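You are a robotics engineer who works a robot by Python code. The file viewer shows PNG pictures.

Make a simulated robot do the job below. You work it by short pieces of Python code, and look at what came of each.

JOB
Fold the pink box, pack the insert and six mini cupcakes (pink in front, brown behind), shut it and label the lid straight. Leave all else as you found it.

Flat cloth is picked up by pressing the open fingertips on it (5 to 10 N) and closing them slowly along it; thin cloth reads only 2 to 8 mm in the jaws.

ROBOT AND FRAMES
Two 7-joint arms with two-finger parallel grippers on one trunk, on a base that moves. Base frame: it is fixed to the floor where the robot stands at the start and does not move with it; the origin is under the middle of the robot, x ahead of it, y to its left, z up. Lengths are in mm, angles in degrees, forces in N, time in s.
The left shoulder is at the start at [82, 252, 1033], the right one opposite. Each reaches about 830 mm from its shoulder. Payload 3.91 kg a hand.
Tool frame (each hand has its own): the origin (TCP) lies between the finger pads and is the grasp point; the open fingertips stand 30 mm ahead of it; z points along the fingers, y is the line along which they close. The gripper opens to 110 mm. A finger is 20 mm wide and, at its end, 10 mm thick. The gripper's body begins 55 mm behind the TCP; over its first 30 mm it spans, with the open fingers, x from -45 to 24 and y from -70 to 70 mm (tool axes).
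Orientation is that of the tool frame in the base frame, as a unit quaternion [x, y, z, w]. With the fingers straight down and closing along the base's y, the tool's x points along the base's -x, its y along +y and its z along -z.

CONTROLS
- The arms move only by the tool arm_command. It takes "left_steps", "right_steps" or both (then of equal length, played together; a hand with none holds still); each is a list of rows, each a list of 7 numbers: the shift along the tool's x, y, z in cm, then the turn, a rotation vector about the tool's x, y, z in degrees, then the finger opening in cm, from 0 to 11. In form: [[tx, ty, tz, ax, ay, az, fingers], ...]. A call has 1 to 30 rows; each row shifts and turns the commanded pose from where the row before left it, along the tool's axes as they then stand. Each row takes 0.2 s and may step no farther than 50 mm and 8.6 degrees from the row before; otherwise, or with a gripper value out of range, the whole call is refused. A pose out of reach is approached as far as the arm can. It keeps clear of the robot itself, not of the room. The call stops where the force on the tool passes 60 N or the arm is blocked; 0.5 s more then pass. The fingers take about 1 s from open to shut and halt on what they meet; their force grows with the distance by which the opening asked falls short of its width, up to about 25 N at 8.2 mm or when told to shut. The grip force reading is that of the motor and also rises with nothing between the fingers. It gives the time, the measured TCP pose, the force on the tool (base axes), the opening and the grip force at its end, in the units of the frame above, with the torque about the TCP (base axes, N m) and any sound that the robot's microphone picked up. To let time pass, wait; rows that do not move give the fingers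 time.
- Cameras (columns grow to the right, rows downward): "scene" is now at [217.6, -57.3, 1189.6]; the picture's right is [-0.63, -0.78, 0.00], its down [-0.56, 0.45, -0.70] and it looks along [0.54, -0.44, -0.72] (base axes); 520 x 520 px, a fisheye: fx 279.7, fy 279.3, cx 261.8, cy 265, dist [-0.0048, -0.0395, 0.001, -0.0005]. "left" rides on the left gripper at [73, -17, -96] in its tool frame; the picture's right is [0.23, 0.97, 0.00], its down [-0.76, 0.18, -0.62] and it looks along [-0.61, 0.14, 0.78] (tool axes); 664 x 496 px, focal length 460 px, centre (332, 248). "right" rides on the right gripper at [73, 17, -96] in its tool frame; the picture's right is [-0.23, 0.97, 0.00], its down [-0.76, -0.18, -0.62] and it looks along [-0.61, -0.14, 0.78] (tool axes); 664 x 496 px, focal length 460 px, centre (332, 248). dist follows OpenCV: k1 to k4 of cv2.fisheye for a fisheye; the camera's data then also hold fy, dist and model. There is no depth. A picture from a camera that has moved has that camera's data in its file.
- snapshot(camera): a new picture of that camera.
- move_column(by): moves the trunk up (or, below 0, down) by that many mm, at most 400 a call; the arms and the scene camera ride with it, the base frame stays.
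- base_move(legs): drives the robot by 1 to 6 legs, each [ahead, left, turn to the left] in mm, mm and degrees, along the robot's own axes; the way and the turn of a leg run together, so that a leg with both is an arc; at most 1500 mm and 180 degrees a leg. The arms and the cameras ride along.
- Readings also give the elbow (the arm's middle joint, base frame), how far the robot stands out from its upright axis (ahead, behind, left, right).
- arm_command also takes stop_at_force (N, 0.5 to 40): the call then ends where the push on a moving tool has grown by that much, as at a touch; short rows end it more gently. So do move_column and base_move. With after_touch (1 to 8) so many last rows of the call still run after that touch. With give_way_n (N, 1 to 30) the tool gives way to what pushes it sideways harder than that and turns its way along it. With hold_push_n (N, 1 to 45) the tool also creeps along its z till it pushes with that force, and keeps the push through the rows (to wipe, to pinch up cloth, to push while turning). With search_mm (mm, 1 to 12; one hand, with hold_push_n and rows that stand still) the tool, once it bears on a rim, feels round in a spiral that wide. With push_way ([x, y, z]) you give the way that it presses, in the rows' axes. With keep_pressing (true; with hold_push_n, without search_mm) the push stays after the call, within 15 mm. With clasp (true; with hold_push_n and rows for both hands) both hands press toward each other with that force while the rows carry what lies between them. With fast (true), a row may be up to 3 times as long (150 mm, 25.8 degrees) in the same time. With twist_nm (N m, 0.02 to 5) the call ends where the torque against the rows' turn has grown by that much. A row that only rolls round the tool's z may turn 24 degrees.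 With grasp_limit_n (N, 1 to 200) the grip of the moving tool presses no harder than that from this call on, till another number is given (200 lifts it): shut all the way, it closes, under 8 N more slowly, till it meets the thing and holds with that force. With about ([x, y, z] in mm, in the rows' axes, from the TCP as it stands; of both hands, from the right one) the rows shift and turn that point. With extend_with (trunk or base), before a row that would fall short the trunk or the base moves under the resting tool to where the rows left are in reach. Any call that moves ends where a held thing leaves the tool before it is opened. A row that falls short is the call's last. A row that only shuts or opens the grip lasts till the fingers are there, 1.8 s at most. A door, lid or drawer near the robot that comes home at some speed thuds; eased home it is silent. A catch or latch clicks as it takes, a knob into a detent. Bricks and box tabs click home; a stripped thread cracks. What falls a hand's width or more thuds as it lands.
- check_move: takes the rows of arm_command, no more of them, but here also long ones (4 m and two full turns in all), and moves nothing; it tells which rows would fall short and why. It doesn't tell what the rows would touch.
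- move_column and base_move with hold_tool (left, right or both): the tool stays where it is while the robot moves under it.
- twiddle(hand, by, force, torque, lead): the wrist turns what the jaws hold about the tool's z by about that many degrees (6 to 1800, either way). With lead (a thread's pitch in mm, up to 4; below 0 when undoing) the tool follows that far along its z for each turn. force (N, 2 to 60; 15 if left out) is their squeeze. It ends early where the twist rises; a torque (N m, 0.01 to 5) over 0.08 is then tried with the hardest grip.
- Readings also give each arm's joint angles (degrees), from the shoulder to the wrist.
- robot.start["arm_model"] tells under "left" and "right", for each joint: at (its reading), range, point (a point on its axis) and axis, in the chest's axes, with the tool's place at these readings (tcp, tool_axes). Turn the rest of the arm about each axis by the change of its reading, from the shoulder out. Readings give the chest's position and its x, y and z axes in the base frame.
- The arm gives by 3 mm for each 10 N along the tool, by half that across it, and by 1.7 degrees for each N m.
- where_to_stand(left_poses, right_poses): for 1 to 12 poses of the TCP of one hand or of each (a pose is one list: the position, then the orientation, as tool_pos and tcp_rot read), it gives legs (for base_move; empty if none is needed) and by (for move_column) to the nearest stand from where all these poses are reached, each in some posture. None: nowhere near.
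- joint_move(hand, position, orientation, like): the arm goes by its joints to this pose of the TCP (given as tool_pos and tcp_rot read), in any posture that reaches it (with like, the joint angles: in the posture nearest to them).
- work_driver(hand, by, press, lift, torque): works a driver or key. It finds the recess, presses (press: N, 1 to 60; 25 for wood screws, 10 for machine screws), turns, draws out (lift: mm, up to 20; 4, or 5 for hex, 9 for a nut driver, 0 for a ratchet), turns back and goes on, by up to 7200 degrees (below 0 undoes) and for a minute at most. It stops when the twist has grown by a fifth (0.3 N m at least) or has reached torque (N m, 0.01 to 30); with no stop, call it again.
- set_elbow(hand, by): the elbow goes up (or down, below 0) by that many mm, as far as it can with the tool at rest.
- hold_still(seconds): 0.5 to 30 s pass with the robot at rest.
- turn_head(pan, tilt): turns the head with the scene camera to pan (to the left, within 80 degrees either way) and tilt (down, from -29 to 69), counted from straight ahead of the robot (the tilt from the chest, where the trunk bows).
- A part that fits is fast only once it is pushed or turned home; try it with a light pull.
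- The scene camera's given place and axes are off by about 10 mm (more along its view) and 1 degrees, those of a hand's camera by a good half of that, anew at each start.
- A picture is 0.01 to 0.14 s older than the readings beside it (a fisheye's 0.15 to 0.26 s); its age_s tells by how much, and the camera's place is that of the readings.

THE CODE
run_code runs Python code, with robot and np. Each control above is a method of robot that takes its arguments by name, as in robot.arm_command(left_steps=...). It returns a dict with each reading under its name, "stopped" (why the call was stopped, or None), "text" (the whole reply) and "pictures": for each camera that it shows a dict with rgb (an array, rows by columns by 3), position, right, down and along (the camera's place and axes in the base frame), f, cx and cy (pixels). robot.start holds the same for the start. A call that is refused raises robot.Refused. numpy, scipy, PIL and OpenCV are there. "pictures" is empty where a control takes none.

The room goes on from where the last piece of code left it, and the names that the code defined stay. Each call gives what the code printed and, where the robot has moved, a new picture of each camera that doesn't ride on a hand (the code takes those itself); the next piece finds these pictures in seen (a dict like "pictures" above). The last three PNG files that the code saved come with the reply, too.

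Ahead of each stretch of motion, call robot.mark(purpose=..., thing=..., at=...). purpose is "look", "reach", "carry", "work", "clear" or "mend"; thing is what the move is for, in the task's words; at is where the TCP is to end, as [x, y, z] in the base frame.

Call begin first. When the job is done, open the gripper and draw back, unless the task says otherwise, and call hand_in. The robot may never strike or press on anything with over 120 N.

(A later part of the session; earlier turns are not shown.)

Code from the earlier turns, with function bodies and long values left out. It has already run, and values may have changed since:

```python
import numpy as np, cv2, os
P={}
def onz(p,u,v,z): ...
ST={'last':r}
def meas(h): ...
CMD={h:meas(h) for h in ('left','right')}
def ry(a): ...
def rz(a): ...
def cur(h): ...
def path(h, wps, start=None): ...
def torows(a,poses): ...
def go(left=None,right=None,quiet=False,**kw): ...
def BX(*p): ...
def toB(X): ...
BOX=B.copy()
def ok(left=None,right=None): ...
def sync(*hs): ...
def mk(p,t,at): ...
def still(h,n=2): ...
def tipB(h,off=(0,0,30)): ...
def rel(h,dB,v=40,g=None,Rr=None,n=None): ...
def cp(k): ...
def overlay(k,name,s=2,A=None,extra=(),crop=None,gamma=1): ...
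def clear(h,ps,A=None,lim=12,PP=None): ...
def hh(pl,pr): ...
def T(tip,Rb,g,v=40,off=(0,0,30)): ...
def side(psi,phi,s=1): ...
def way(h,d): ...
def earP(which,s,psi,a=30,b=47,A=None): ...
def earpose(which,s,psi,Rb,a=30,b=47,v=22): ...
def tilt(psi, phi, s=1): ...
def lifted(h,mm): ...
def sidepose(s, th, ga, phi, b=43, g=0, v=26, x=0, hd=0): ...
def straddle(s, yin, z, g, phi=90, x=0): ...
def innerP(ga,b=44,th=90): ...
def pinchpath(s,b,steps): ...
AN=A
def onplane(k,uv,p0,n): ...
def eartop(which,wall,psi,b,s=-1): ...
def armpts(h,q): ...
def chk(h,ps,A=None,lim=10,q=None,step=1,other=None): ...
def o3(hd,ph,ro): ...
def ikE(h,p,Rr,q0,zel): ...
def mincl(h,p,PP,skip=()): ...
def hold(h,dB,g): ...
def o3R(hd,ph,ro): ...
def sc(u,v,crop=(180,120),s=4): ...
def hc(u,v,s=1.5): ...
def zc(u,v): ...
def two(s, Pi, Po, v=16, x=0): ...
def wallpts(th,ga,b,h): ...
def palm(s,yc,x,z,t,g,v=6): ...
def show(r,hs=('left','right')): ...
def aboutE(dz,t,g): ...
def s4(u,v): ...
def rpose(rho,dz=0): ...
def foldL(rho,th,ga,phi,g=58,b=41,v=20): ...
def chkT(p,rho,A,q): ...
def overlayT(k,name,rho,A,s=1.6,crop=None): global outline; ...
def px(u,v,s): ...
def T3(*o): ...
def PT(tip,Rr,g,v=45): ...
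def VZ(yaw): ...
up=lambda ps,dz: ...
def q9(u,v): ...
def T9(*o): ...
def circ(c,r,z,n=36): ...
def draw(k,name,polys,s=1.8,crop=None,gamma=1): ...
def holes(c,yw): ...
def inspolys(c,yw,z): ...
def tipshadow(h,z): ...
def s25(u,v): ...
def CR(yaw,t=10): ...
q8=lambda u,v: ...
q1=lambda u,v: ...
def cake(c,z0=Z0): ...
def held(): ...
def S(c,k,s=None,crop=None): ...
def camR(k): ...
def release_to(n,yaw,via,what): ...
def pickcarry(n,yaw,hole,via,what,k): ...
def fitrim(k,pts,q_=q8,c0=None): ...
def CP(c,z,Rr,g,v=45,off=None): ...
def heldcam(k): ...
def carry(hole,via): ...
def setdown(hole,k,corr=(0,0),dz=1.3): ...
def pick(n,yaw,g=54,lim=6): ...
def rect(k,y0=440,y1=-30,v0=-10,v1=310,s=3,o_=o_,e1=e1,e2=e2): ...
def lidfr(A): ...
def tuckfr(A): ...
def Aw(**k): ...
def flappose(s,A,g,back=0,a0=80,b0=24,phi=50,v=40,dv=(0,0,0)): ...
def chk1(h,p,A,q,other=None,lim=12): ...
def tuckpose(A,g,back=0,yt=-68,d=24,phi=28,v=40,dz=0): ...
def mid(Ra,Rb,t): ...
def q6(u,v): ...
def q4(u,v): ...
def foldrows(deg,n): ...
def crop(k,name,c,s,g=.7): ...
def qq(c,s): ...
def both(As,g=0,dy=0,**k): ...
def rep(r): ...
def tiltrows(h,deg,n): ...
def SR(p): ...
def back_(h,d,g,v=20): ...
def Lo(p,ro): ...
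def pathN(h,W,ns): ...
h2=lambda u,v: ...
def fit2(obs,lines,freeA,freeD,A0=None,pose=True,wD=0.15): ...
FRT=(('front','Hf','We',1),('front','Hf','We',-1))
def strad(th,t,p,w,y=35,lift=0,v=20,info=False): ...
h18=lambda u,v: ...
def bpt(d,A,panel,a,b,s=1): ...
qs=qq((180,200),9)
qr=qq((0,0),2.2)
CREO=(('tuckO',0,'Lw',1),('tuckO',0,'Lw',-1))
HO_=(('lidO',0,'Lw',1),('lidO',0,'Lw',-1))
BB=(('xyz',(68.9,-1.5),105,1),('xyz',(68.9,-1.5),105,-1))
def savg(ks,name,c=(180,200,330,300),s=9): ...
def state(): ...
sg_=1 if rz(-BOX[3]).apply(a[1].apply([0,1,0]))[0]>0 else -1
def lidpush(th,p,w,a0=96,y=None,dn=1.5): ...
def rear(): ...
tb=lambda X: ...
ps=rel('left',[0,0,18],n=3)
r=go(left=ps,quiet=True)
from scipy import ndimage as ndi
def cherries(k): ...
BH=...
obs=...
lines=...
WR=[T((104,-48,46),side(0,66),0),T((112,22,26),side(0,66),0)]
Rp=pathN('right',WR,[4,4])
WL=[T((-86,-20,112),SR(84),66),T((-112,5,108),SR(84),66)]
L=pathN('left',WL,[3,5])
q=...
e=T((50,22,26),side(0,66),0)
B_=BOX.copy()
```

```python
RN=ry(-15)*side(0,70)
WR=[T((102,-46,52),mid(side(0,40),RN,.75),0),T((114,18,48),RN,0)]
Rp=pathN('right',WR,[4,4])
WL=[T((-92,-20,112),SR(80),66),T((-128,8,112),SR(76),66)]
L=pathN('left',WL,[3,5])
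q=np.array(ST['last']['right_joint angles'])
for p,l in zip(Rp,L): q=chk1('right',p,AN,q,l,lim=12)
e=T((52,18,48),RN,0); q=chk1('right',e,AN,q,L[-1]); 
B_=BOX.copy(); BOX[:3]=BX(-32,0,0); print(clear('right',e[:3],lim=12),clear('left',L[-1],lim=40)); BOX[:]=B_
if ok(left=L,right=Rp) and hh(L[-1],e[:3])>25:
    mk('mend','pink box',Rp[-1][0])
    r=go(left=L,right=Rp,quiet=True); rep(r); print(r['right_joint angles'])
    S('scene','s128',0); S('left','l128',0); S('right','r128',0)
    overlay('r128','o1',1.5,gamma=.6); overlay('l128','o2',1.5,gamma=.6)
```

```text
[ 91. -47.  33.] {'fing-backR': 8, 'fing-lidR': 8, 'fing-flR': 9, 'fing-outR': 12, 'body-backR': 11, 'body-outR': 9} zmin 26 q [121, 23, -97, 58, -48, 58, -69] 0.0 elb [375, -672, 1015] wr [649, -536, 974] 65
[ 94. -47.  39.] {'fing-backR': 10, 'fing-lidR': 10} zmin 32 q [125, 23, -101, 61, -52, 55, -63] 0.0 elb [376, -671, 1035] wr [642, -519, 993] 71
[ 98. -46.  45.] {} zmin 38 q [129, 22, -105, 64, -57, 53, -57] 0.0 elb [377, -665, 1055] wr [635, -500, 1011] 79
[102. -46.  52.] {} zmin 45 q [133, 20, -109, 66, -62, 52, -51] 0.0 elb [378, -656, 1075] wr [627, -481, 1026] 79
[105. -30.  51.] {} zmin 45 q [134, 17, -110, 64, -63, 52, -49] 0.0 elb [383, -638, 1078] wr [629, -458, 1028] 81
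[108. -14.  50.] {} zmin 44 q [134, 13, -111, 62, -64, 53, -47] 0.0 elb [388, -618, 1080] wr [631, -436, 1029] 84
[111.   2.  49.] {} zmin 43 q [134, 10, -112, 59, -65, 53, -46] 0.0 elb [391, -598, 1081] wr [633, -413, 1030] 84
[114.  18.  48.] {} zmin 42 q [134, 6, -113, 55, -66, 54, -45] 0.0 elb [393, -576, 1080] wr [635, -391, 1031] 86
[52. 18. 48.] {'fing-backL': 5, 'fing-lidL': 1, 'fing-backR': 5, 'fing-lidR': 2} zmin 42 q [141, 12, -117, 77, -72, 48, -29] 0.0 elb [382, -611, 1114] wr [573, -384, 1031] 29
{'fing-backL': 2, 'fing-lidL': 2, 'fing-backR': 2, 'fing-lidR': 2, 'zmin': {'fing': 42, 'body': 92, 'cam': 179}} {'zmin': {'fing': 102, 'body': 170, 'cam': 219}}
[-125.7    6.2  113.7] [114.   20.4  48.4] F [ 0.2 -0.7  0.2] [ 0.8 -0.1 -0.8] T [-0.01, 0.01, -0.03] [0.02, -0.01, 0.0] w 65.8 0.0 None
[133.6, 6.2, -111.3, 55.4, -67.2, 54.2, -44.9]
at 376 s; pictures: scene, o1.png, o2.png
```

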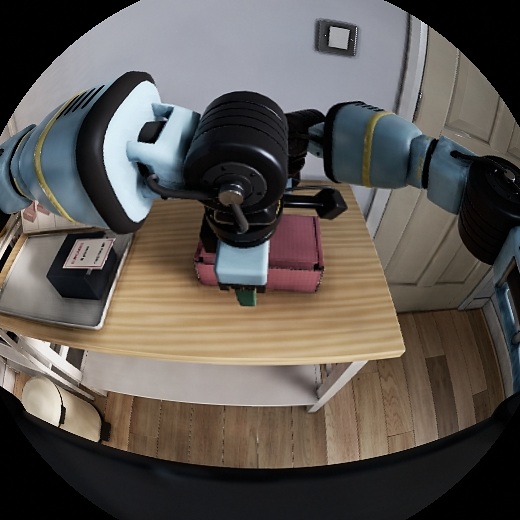

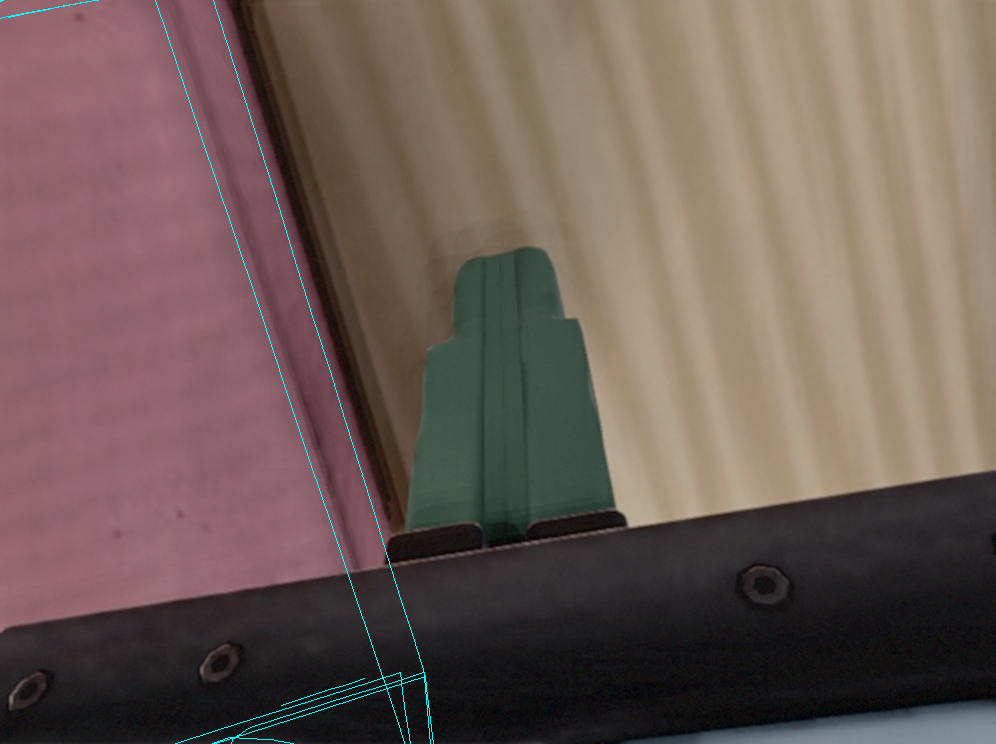

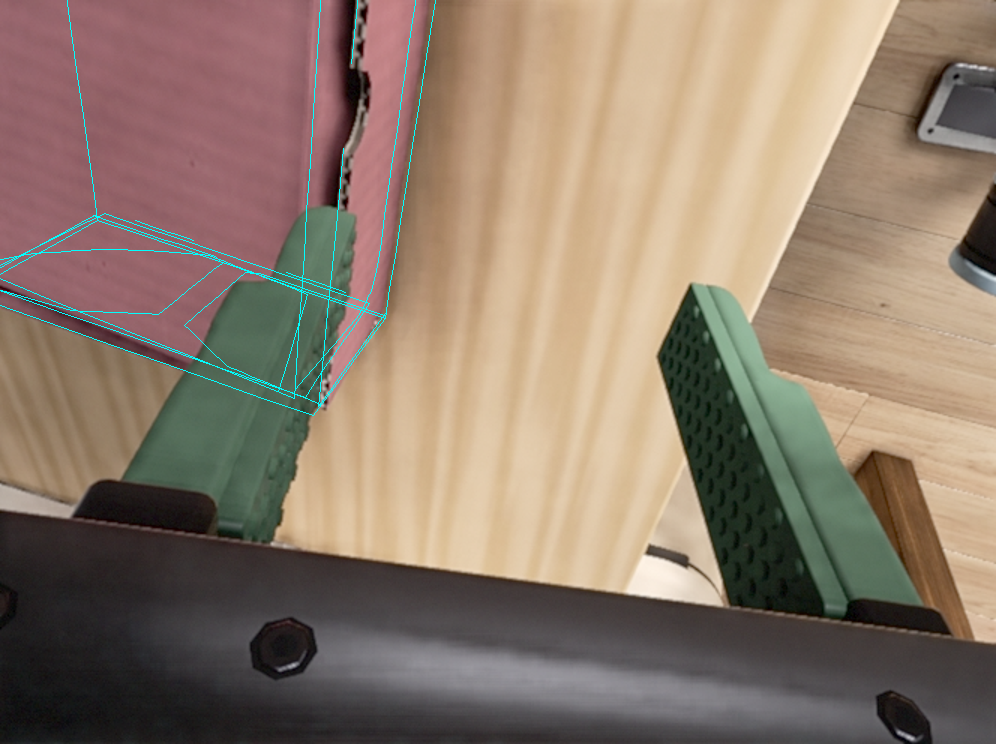

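```python
ps=rel('right',[-58,0,0],n=1); ps=ps+[ps[-1]]
t=robot.check_move(right_steps=torows(cur('right'),ps))['text']; print(t[:200])
mk('mend','pink box',ps[-1][0])
r=go(right=ps,fast=True,quiet=True); rep(r); print([l for l in r['text'].split('\n') if any(w in l.lower() for w in ('click','sound','hear','thud'))])
S('scene','s129',0); S('left','l129',0); S('right','r129',0)
BOX[:3]=BX(-32,0,0)
overlay('r129','o1',1.5,gamma=.6); overlay('l129','o2',1.5,gamma=.6); overlay('s129','o3',5,crop=(160,170,360,330),gamma=.8)
```

```text
every row is in reach
[-125.9    6.6  113.2] [57.9 16.8 48.4] F [ 0.6  0.7 -0.6] [-0.1  0.2  0.2] T [0.0, 0.0, 0.0] [0.01, 0.01, 0.0] w 65.8 0.0 None
[]
at 377 s; pictures: scene, o1.png, o2.png, o3.png
```

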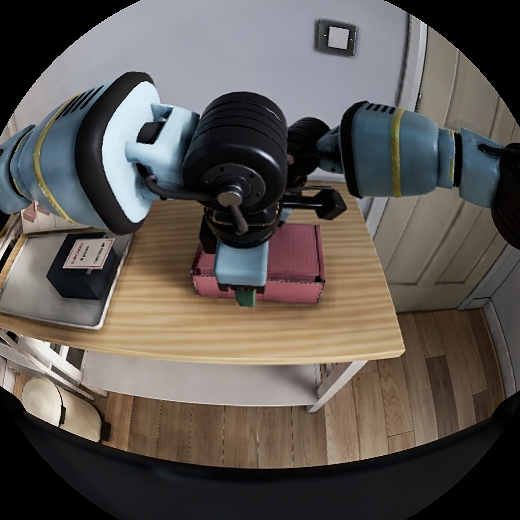

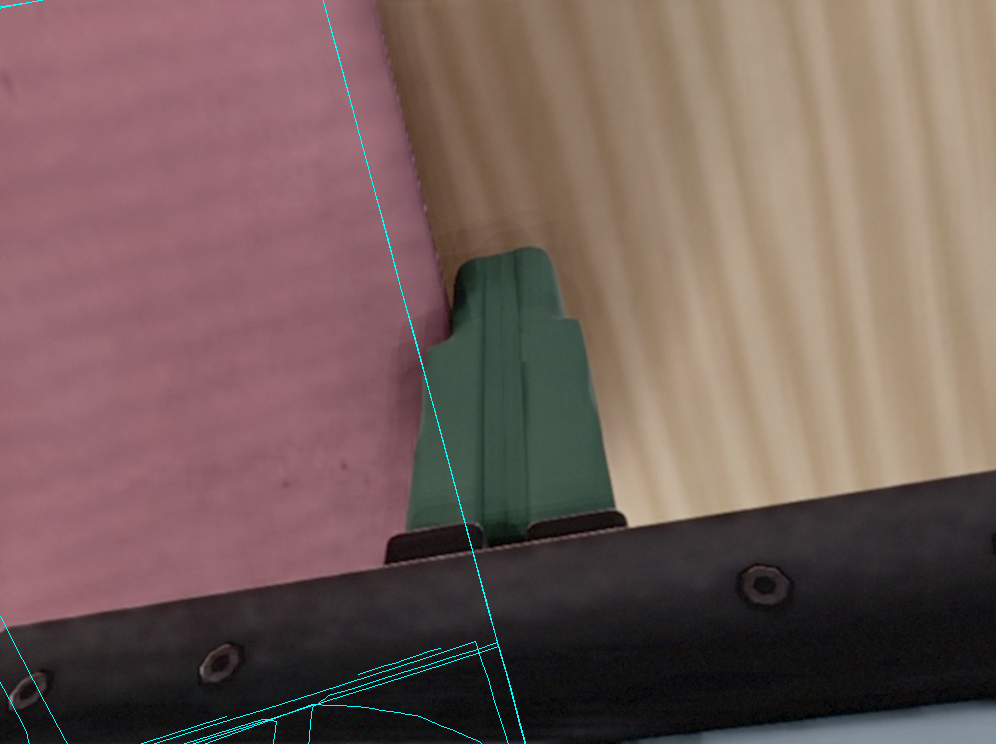

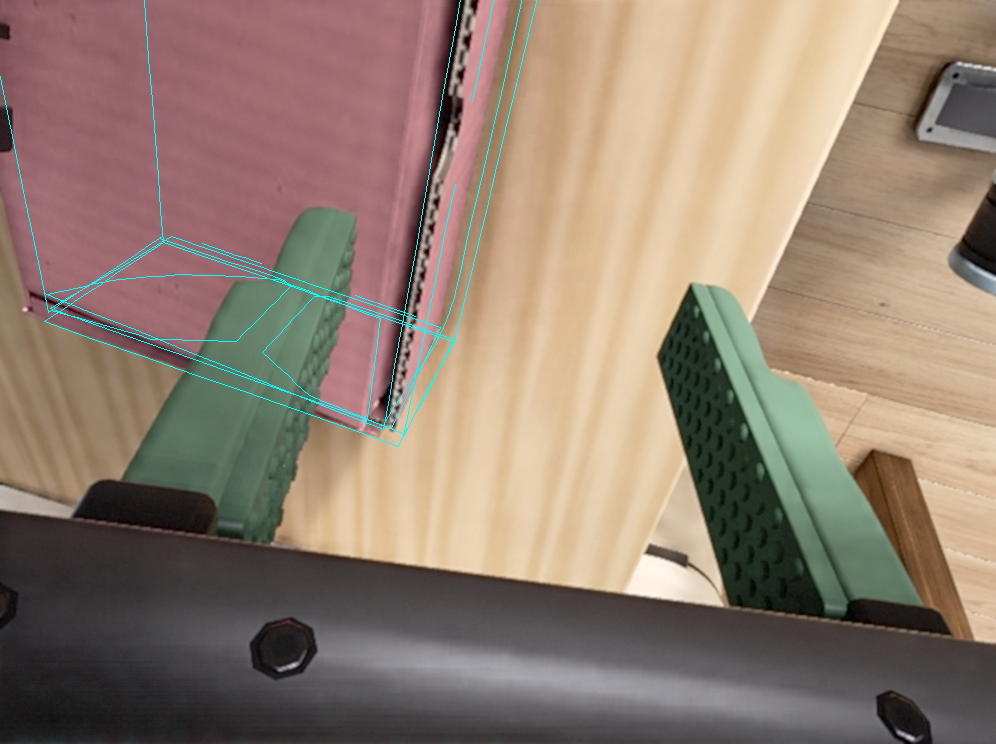

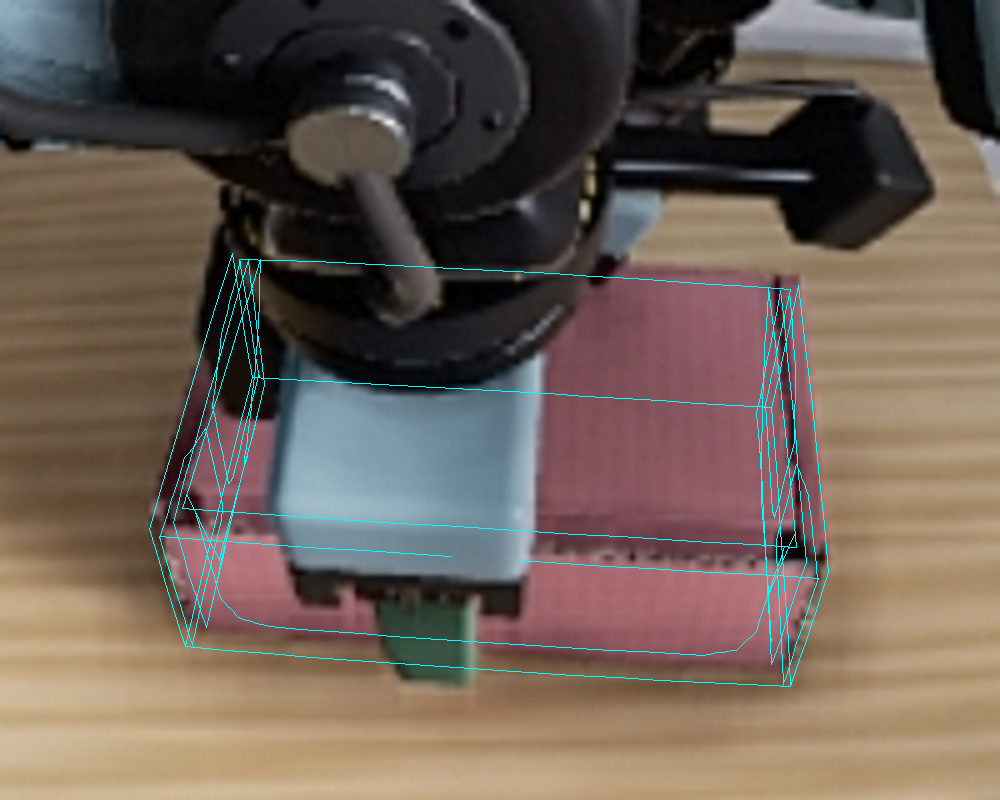

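```python
BOX[:3]=BX(5.5,-1,0); BOX[3]=-5.6; sync('left')
p1=lidpush(7,74,66,a0=116,y=8); p2=lidpush(3.6,74,66,a0=116,y=8)
L=path('left',[(*p1,25),(*p2,6)])
print([hh(p,cur('right')) for p in L+[lidpush(0,74,66,a0=116,y=8)]],clear('left',lidpush(0,74,66,a0=116,y=8),A=Aw(th=0,tuck=89)))
if min(hh(p,cur('right')) for p in L)>18 and ok(left=L):
    mk('work','lid of the pink box',lidpush(0,74,66,a0=116,y=8)[0])
    r=go(left=L,quiet=True); rep(r); print(rear())
    r=go(left=still('left',7),hold_push_n=8,keep_pressing=True,push_way=way('left',[0,0,-1]),quiet=True); rep(r); print(rear(),r['time']); print([l for l in r['text'].split('\n') if any(w in l.lower() for w in ('click','sound','hear','thud'))])
    S('scene','s130',0); S('scene','s130b',0); S('left','l130',0); S('right','r130',0)
    savg(['s130','s130b'],'o1',(180,210,330,310)); crop('l130','o2',(0,0,664,400),2,.75)
```

```text
[28, 16, 15, 15, 17] {'fing-lidL': 3, 'fing-lidR': 3, 'zmin': {'fing': 47, 'body': 114, 'cam': 165}}
at 377 s; pictures: none, as the robot has not moved
```

```python
sync('right'); Rp=rel('right',[22,0,0],n=2); Rp=Rp+[Rp[-1]]*(len(L)-2)
print([hh(p,q_) for p,q_ in zip(L,Rp)])
if ok(left=L,right=Rp):
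    mk('work','lid of the pink box',lidpush(0,74,66,a0=116,y=8)[0])
    r=go(left=L,right=Rp,quiet=True); rep(r); print(rear())
    r=go(left=still('left',7),hold_push_n=8,keep_pressing=True,push_way=way('left',[0,0,-1]),quiet=True); rep(r); print(rear(),r['time']); print([l for l in r['text'].split('\n') if any(w in l.lower() for w in ('click','sound','hear','thud'))])
    S('scene','s130',0); S('scene','s130b',0); S('left','l130',0); S('right','r130',0)
    savg(['s130','s130b'],'o1',(180,210,330,310)); crop('l130','o2',(0,0,664,400),2,.75)
```

```text
[39, 39, 39, 39]
[-81.3   8.6  68.4] [104.6  17.8  49.7] F [-0.9  1.6  3.6] [-0.2  0.5 -0.6] T [-0.01, -0.16, 0.0] [-0.03, 0.0, -0.02] w 65.7 0.0 None
[-49.8   8.4  77.7]
[-80.6   8.4  66.8] [104.5  17.7  50. ] F [-0.9  1.2  7.7] [-0.5 -0.3 -0.5] T [-0.03, -0.29, 0.0] [0.01, -0.03, 0.0] w 66.0 0.0 None
[-49.    8.2  76.2] 379.4
[]
at 379 s; pictures: scene, o1.png, o2.png
```

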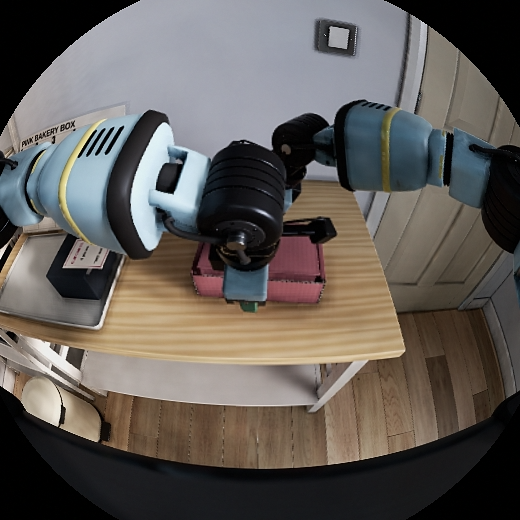

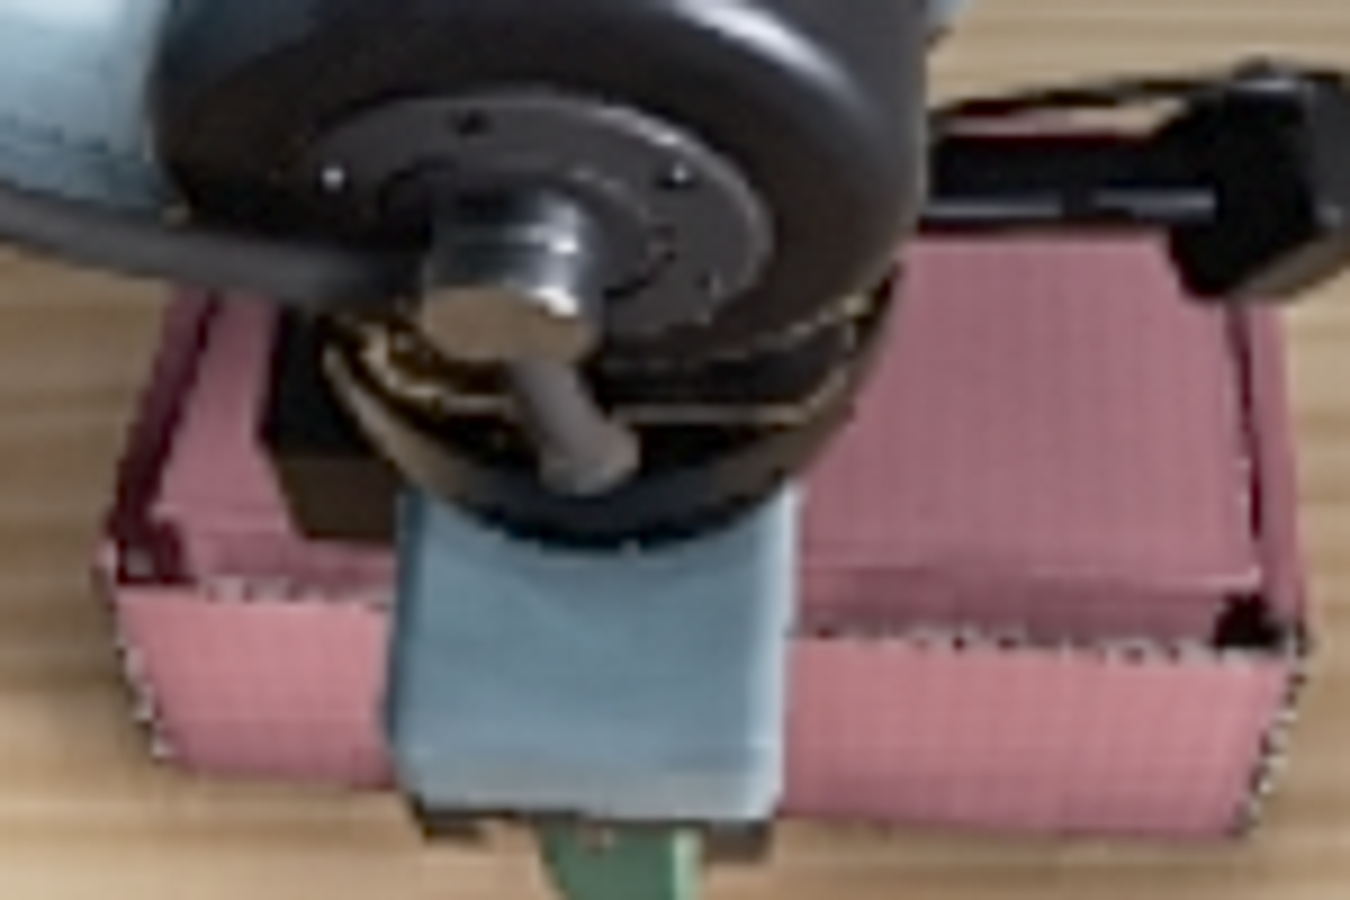

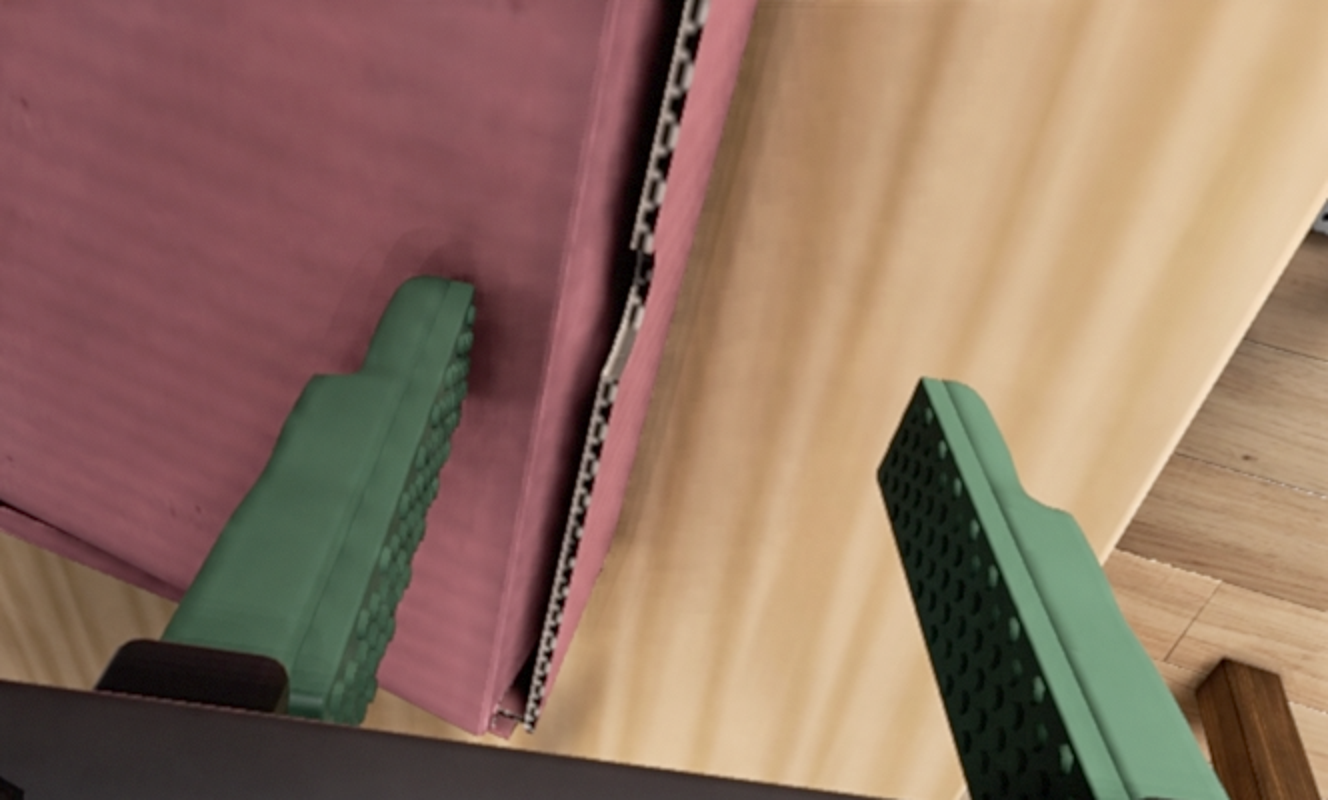

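```python
AN.update(back=87.5); AN.update(Aw(th=4.1,tuck=90,fl=88))
q9_=qq((180,210),9)
obs=[('s130',q9_(97,565),'out','-Do','Ho',1),('s130',q9_(1305,640),'out','-Do','Ho',-1),('s130',q9_(160,760),'out','-Do',0,1),('s130',q9_(1248,838),'out','-Do',0,-1),
     ('s130',q9_(155,515),'lidO','Ld+1','Lw+1',1),('s130',q9_(1258,586),'lidO','Ld+1','Lw+1',-1),
     ('l130',h2(637,249),'front','Hf','nw',-1),('l130',h2(609,376),'front','Hf','nw',1),('l130',h2(530,730),'front','Hf','We',1),('l130',h2(484,735),'lidO','Ld+1','Lw+1',1)]
lines=[('l130',h2(697,5),*FRT),('l130',h2(612,5),*CREO),('l130',h2(545,400),*CREO)]
b,A,D=fit2(obs,lines,['lid','back','front'],['Ld'])
BOX[[0,1,3]]=b; AN.update(A); print(tuckfr(AN)[0],lidfr(AN)[0])
def front_(x,z,y,p=72,w=54): return T((x,y,z),SR(p),w,off=(0,-sg_*w/2,30))[:3]
lifted('left',3); sync('right')
YP=-72
a=cur('left'); WL=[(a[0]+[0,0,20],a[1],66),front_(-80,86,-40),front_(-76,76,YP)]
L=pathN('left',WL,[2,3,3])
WR=[T((106,-50,50),mid(RN,side(0,45),.45),0),T((93,-52,28),side(0,45),0)]
Rp=pathN('right',WR,[4,4])
q=np.array(ST['last']['right_joint angles']); ql=np.array(ST['last']['left_joint angles'])
for p,l in zip(Rp,L): q=chk1('right',p,AN,q,l,lim=12)
for l in L: ql=chk1('left',l,AN,ql,lim=10)
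print(hh(front_(-58,70,YP),T((84,-52,28),side(0,45),0)[:3]),ok(left=L,right=Rp))
```

```text
pose [ 556.  -324.5   -5.8] {'lid': 87.2, 'back': 89.1, 'front': 87.8, 'Ld': 129.9} th 3.7 res [ 0.  -0.5  0.6 -1.4 -0.1  2.4 -1.1  0.2 -0.7 -0.1 -0.1 -1.4  0.9  0.1
  0.7 -0.3  0.1  0.7 -1.6 -0.6  1.6 -1.3  0.1]
[-61.1   0.   74.7] [68.4  0.  66.3]
[104.   0.  50.] {} zmin 44 q [137, 14, -114, 70, -66, 49, -40] 0.0 elb [384, -622, 1096] wr [603, -415, 1030] 45
[104. -17.  50.] {} zmin 44 q [136, 17, -112, 71, -64, 50, -43] 0.0 elb [381, -642, 1088] wr [608, -442, 1027] 62
[105. -33.  50.] {} zmin 43 q [134, 21, -110, 71, -62, 50, -48] 0.0 elb [377, -660, 1079] wr [612, -469, 1023] 65
[106. -50.  50.] {} zmin 43 q [133, 24, -108, 71, -59, 52, -52] 0.0 elb [372, -677, 1070] wr [617, -495, 1019] 65
[103. -50.  44.] {} zmin 38 q [130, 25, -105, 70, -56, 52, -55] 0.0 elb [371, -683, 1056] wr [620, -507, 1007] 53
[ 99. -51.  39.] {} zmin 32 q [127, 26, -103, 69, -53, 52, -58] 0.0 elb [369, -689, 1043] wr [622, -519, 994] 49
[ 96. -51.  33.] {'fing-backR': 11, 'fing-lidR': 12, 'fing-flR': 12} zmin 26 q [125, 27, -101, 68, -51, 53, -61] 0.0 elb [368, -693, 1030] wr [625, -530, 981] 45
[ 93. -52.  28.] {'fing-backR': 10, 'fing-lidR': 10, 'fing-beR': 10, 'fing-flR': 10, 'fing-outR': 11, 'body-backR': 10, 'body-beR': 11, 'body-outR': 9} zmin 21 q [122, 27, -99, 66, -48, 54, -64] 0.0 elb [366, -696, 1016] wr [628, -540, 967] 41
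[-82.   7.  74.] {'fing-lidL': 9, 'fing-lidR': 9} zmin 61 q [138, 17, -99, 110, -95, 82, 1] 0.0 elb [406, 1, 1108] wr [412, -305, 1068] 
[-82.   7.  84.] {} zmin 71 q [139, 17, -98, 110, -94, 82, 0] 0.0 elb [404, 2, 1113] wr [412, -305, 1078] 
[-73.  -9.  87.] {} zmin 75 q [139, 14, -97, 107, -94, 82, 0] 0.0 elb [406, -14, 1114] wr [418, -320, 1081] 
[-64. -24.  91.] {} zmin 79 q [139, 11, -97, 103, -94, 82, -1] 0.0 elb [408, -30, 1115] wr [424, -336, 1084] 
[-54. -40.  94.] {} zmin 83 q [139, 9, -97, 99, -94, 82, -2] 0.0 elb [408, -45, 1115] wr [430, -352, 1087] 
[-53. -51.  91.] {} zmin 80 q [139, 7, -97, 97, -94, 82, -2] 0.0 elb [409, -56, 1113] wr [431, -363, 1083] 
[-52. -61.  88.] {} zmin 76 q [138, 5, -97, 96, -94, 82, -2] 0.0 elb [409, -67, 1110] wr [431, -374, 1080] 
[-50. -72.  84.] {} zmin 73 q [138, 3, -97, 94, -95, 82, -2] 0.0 elb [409, -78, 1108] wr [431, -384, 1077] 
20 True
at 379 s; pictures: scene
```

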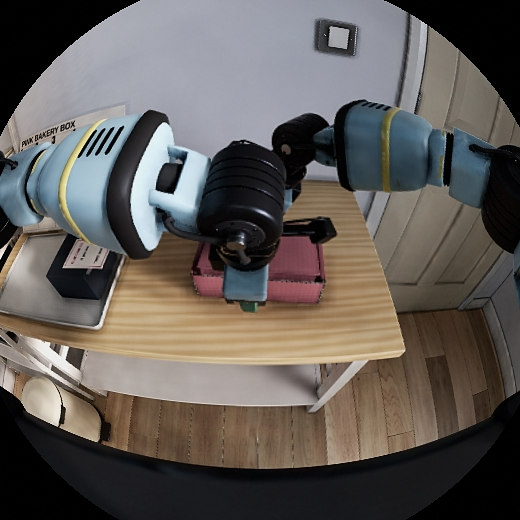

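```python
YP=-66
WL=[(a[0]+[0,0,20],a[1],66),front_(-80,86,-36),front_(-73,74,YP)]
L=pathN('left',WL,[2,3,3])
WR=[T((106,-50,50),mid(RN,side(0,45),.45),0),T((90,-54,28),side(0,45),0)]
Rp=pathN('right',WR,[4,4])
print(hh(front_(-58,70,YP),T((84,-54,28),side(0,45),0)[:3]))
if ok(left=L,right=Rp):
    mk('mend','tuck flap of the lid',front_(-62,70,YP)[0])
    r=go(left=L,right=Rp,quiet=True); rep(r)
    def fr(): p,Rm=meas('left'); return toB(p+Rm.apply([0,-sg_*ST['last']['left_gripper_width']/2,30]))
    print(fr(),rear())
    S('scene','s131',0); S('left','l131',0); S('right','r131',0)
    overlay('r131','o1',1.5,gamma=.6); overlay('l131','o2',2.6,gamma=.55,crop=(150,0,600,380))
```

```text
26
[-47.3 -66.   81.4] [ 90.2 -52.3  27.5] F [0.3 0.1 0.1] [-0.3 -0.6  0.5] T [-0.02, 0.0, -0.01] [-0.01, -0.01, -0.03] w 53.8 0.0 None
[-73.  -66.   73.5] [-21.6 -66.   89.4]
at 381 s; pictures: scene, o1.png, o2.png
```

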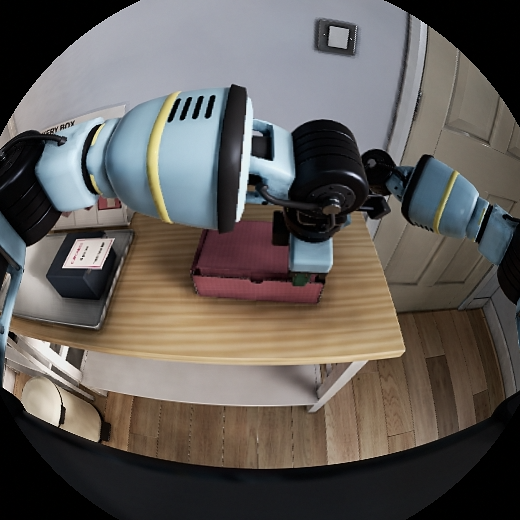

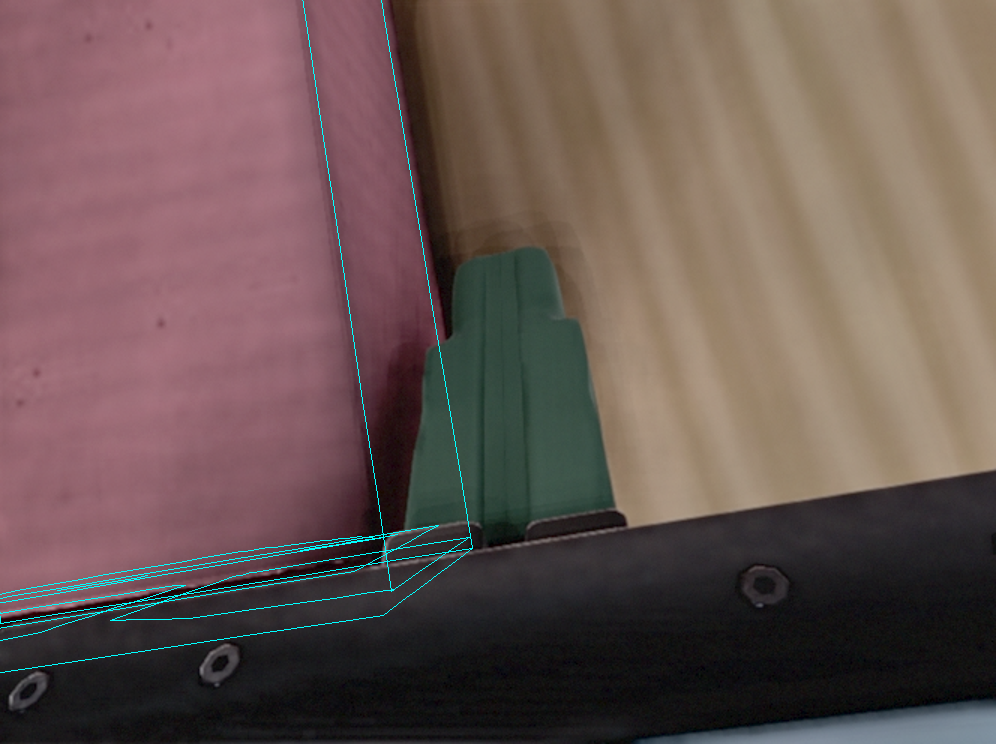

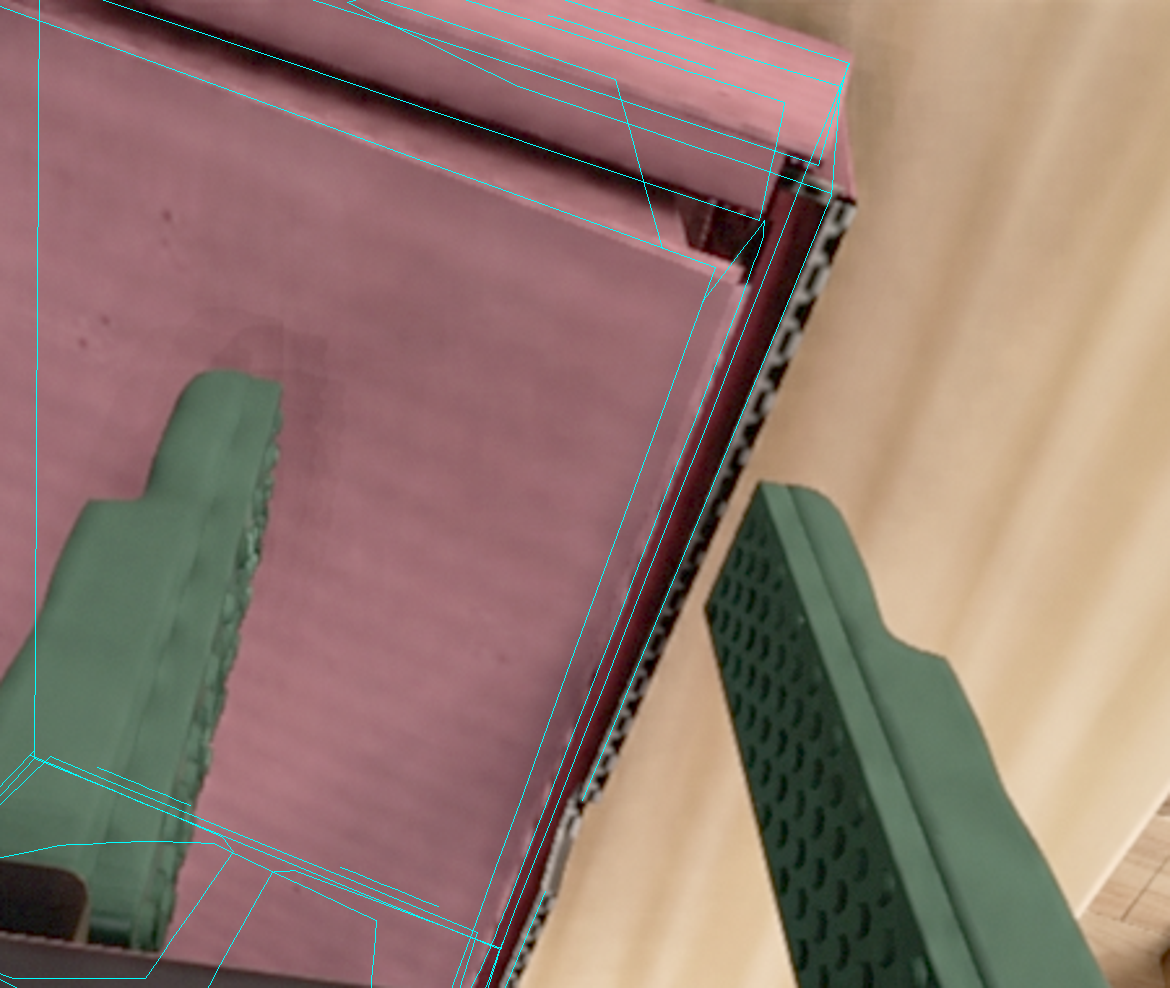

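```python
S('scene','s0'); S('left','l0'); S('right','r0')
print(fr(),rear(),tipB('right'),CMD['left'][0]-meas('left')[0],CMD['right'][0]-meas('right')[0])
```

```text
[-73.  -66.   73.5] [-21.6 -66.   89.4] [ 90.2 -52.3  27.5] [-0.4  0.   0.8] [-0.2 -1.6  0.6]
at 381 s; pictures: s0.png, l0.png, r0.png
```

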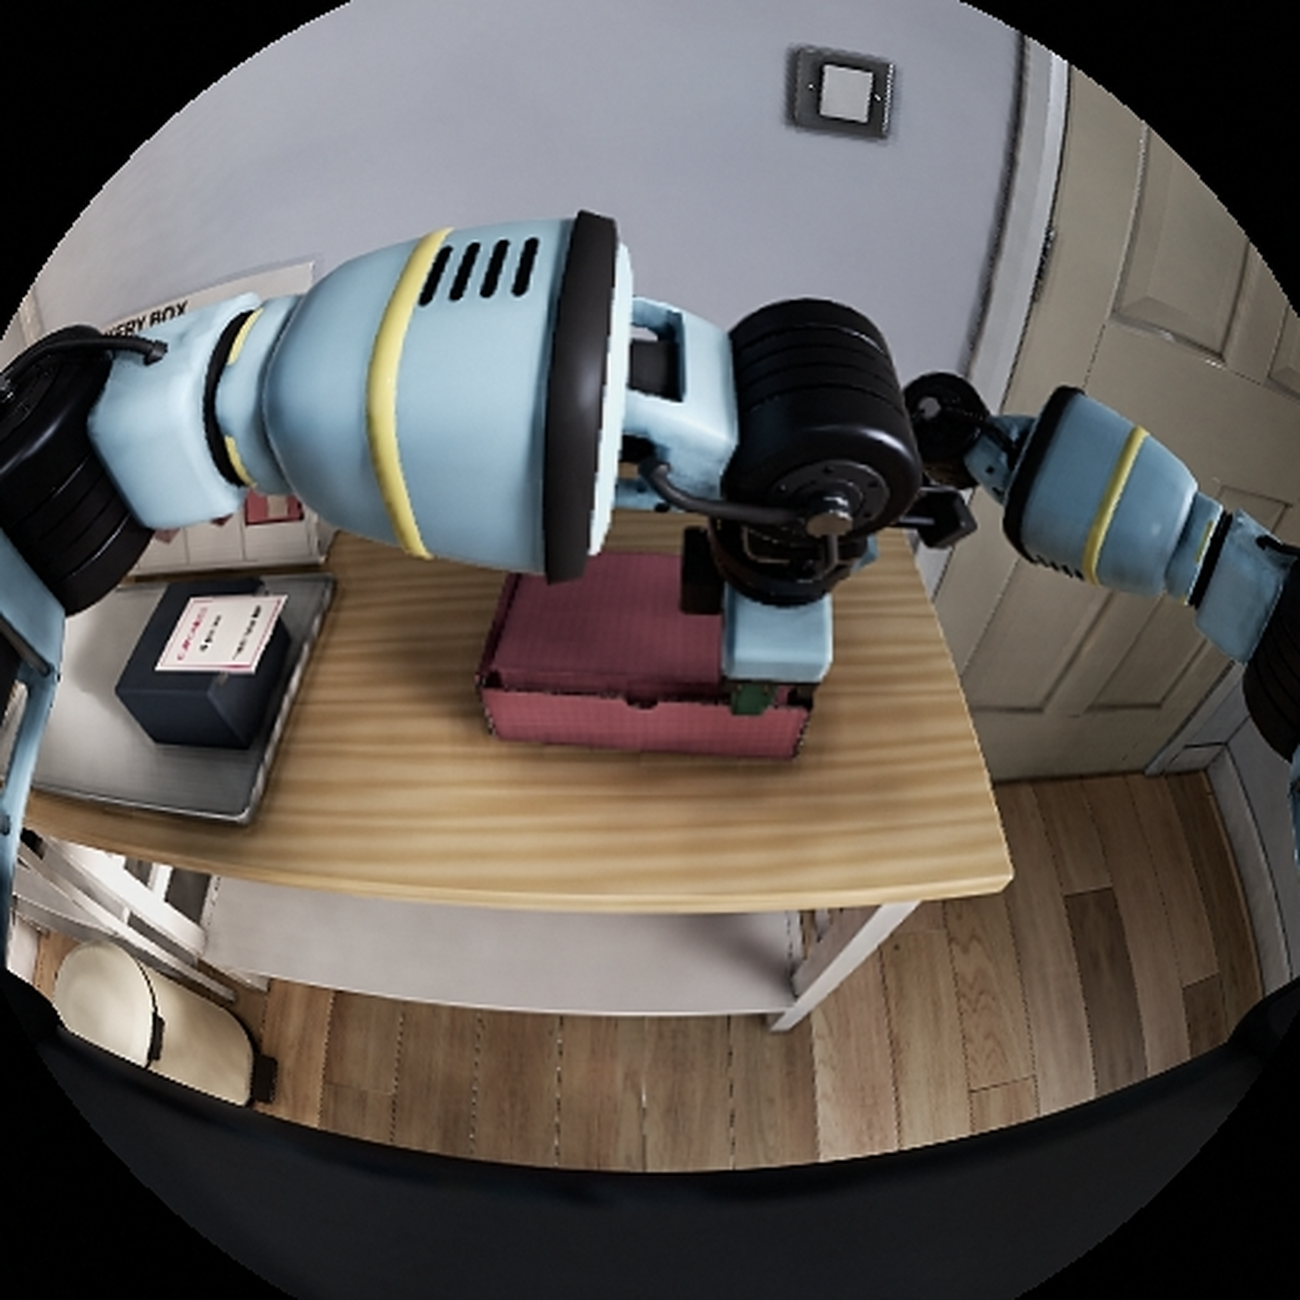

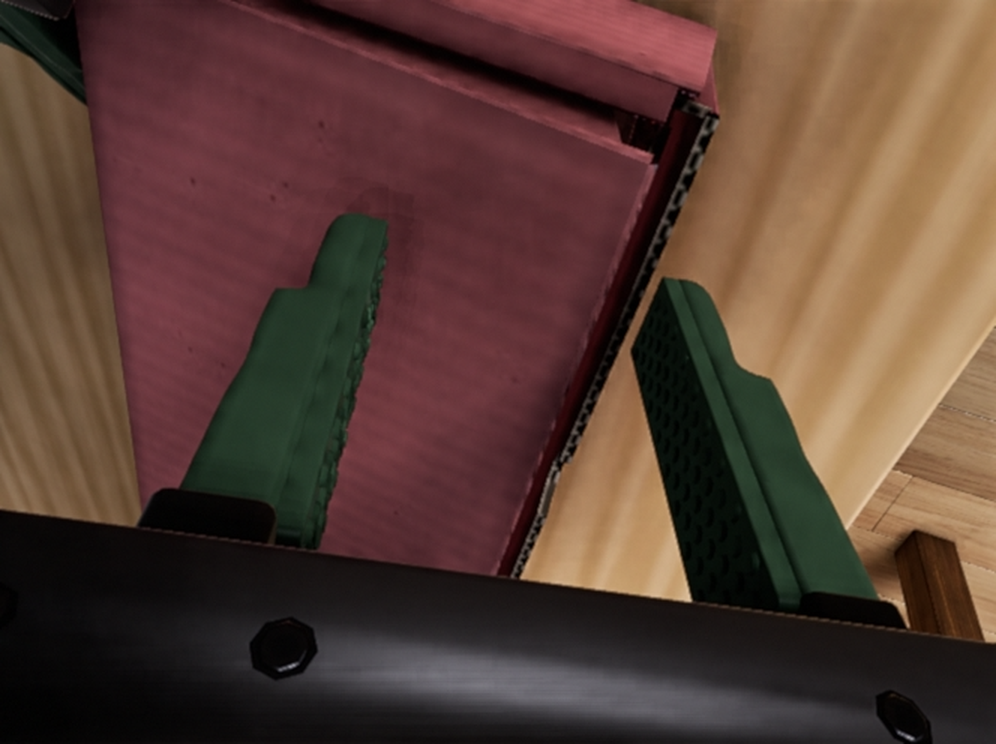

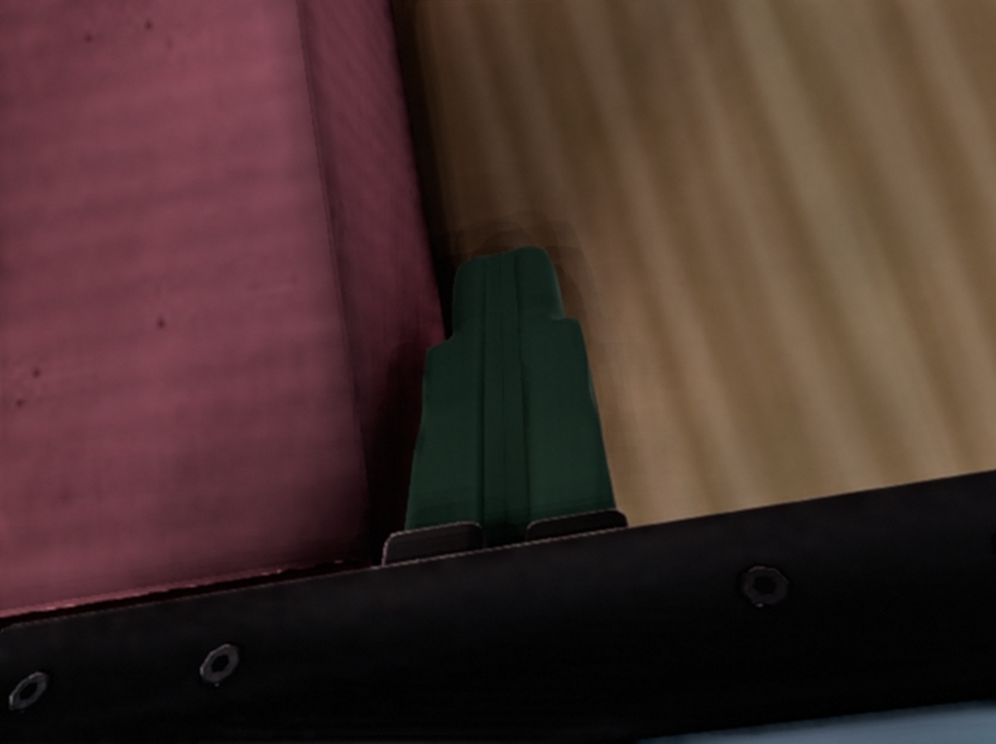

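```python
YP=-66
Lp=front_(-67.5,70.3,YP)
mk('mend','lid tuck',Lp[0])
L=pathN('left',[Lp],[3]); Rr_=rel('right',[-6,0,0],n=3)
if ok(left=L,right=Rr_):
    r=go(left=L,right=Rr_,quiet=True); rep(r); print(fr(),rear())
S('left','l1',s=0); crop('l1','l1c',(330,20,560,330),4,.6)
```

```text
[-41.1 -65.6  78.3] [ 84.9 -53.   26.7] F [-0.4 -0.   0.4] [ 0.3 -0.4  0.3] T [-0.03, -0.04, 0.01] [-0.01, -0.01, -0.01] w 53.8 0.0 None
[-66.8 -65.6  70.4] [-15.4 -65.6  86.3]
at 382 s; pictures: scene, l1c.png
```

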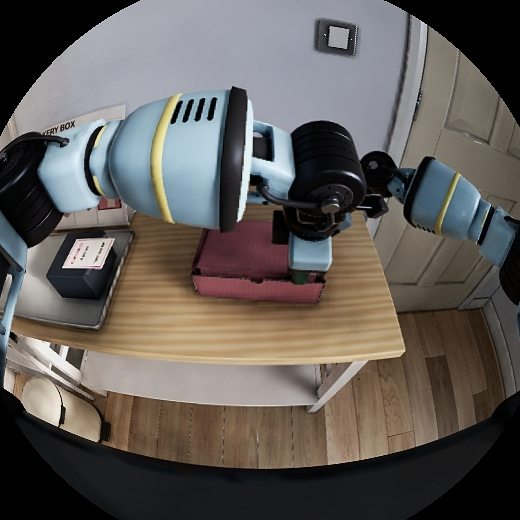

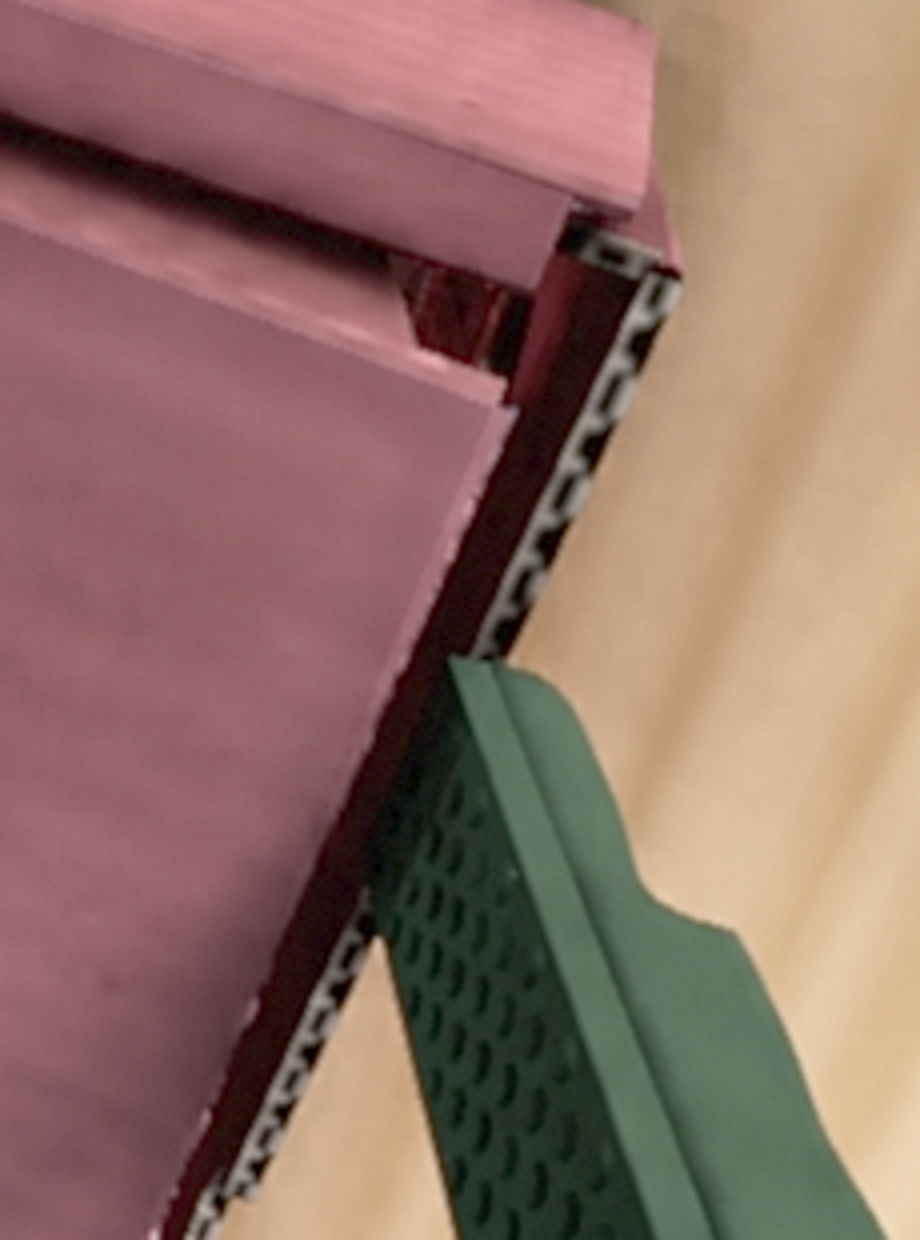

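```python
sync('left')
mk('mend','lid tuck',cur('left')[0]+np.array([5,0,0]))
r=go(left=still('left',6),hold_push_n=13,keep_pressing=True,push_way=way('left',[1,0,0]),quiet=True); rep(r); print(fr(),rear())
S('left','l2',s=0); crop('l2','l2c',(330,20,560,330),4,.6)
```

```text
[-32.  -66.1  79.4] [ 87.8 -53.2  27. ] F [-10.6   0.2   1.7] [ 8.7 -1.  -1.3] T [0.05, 0.38, -0.04] [0.03, 0.02, 0.05] w 55.7 0.0 None
[-58.7 -66.   71.6] [ -5.3 -66.1  87.2]
at 384 s; pictures: scene, l2c.png
```

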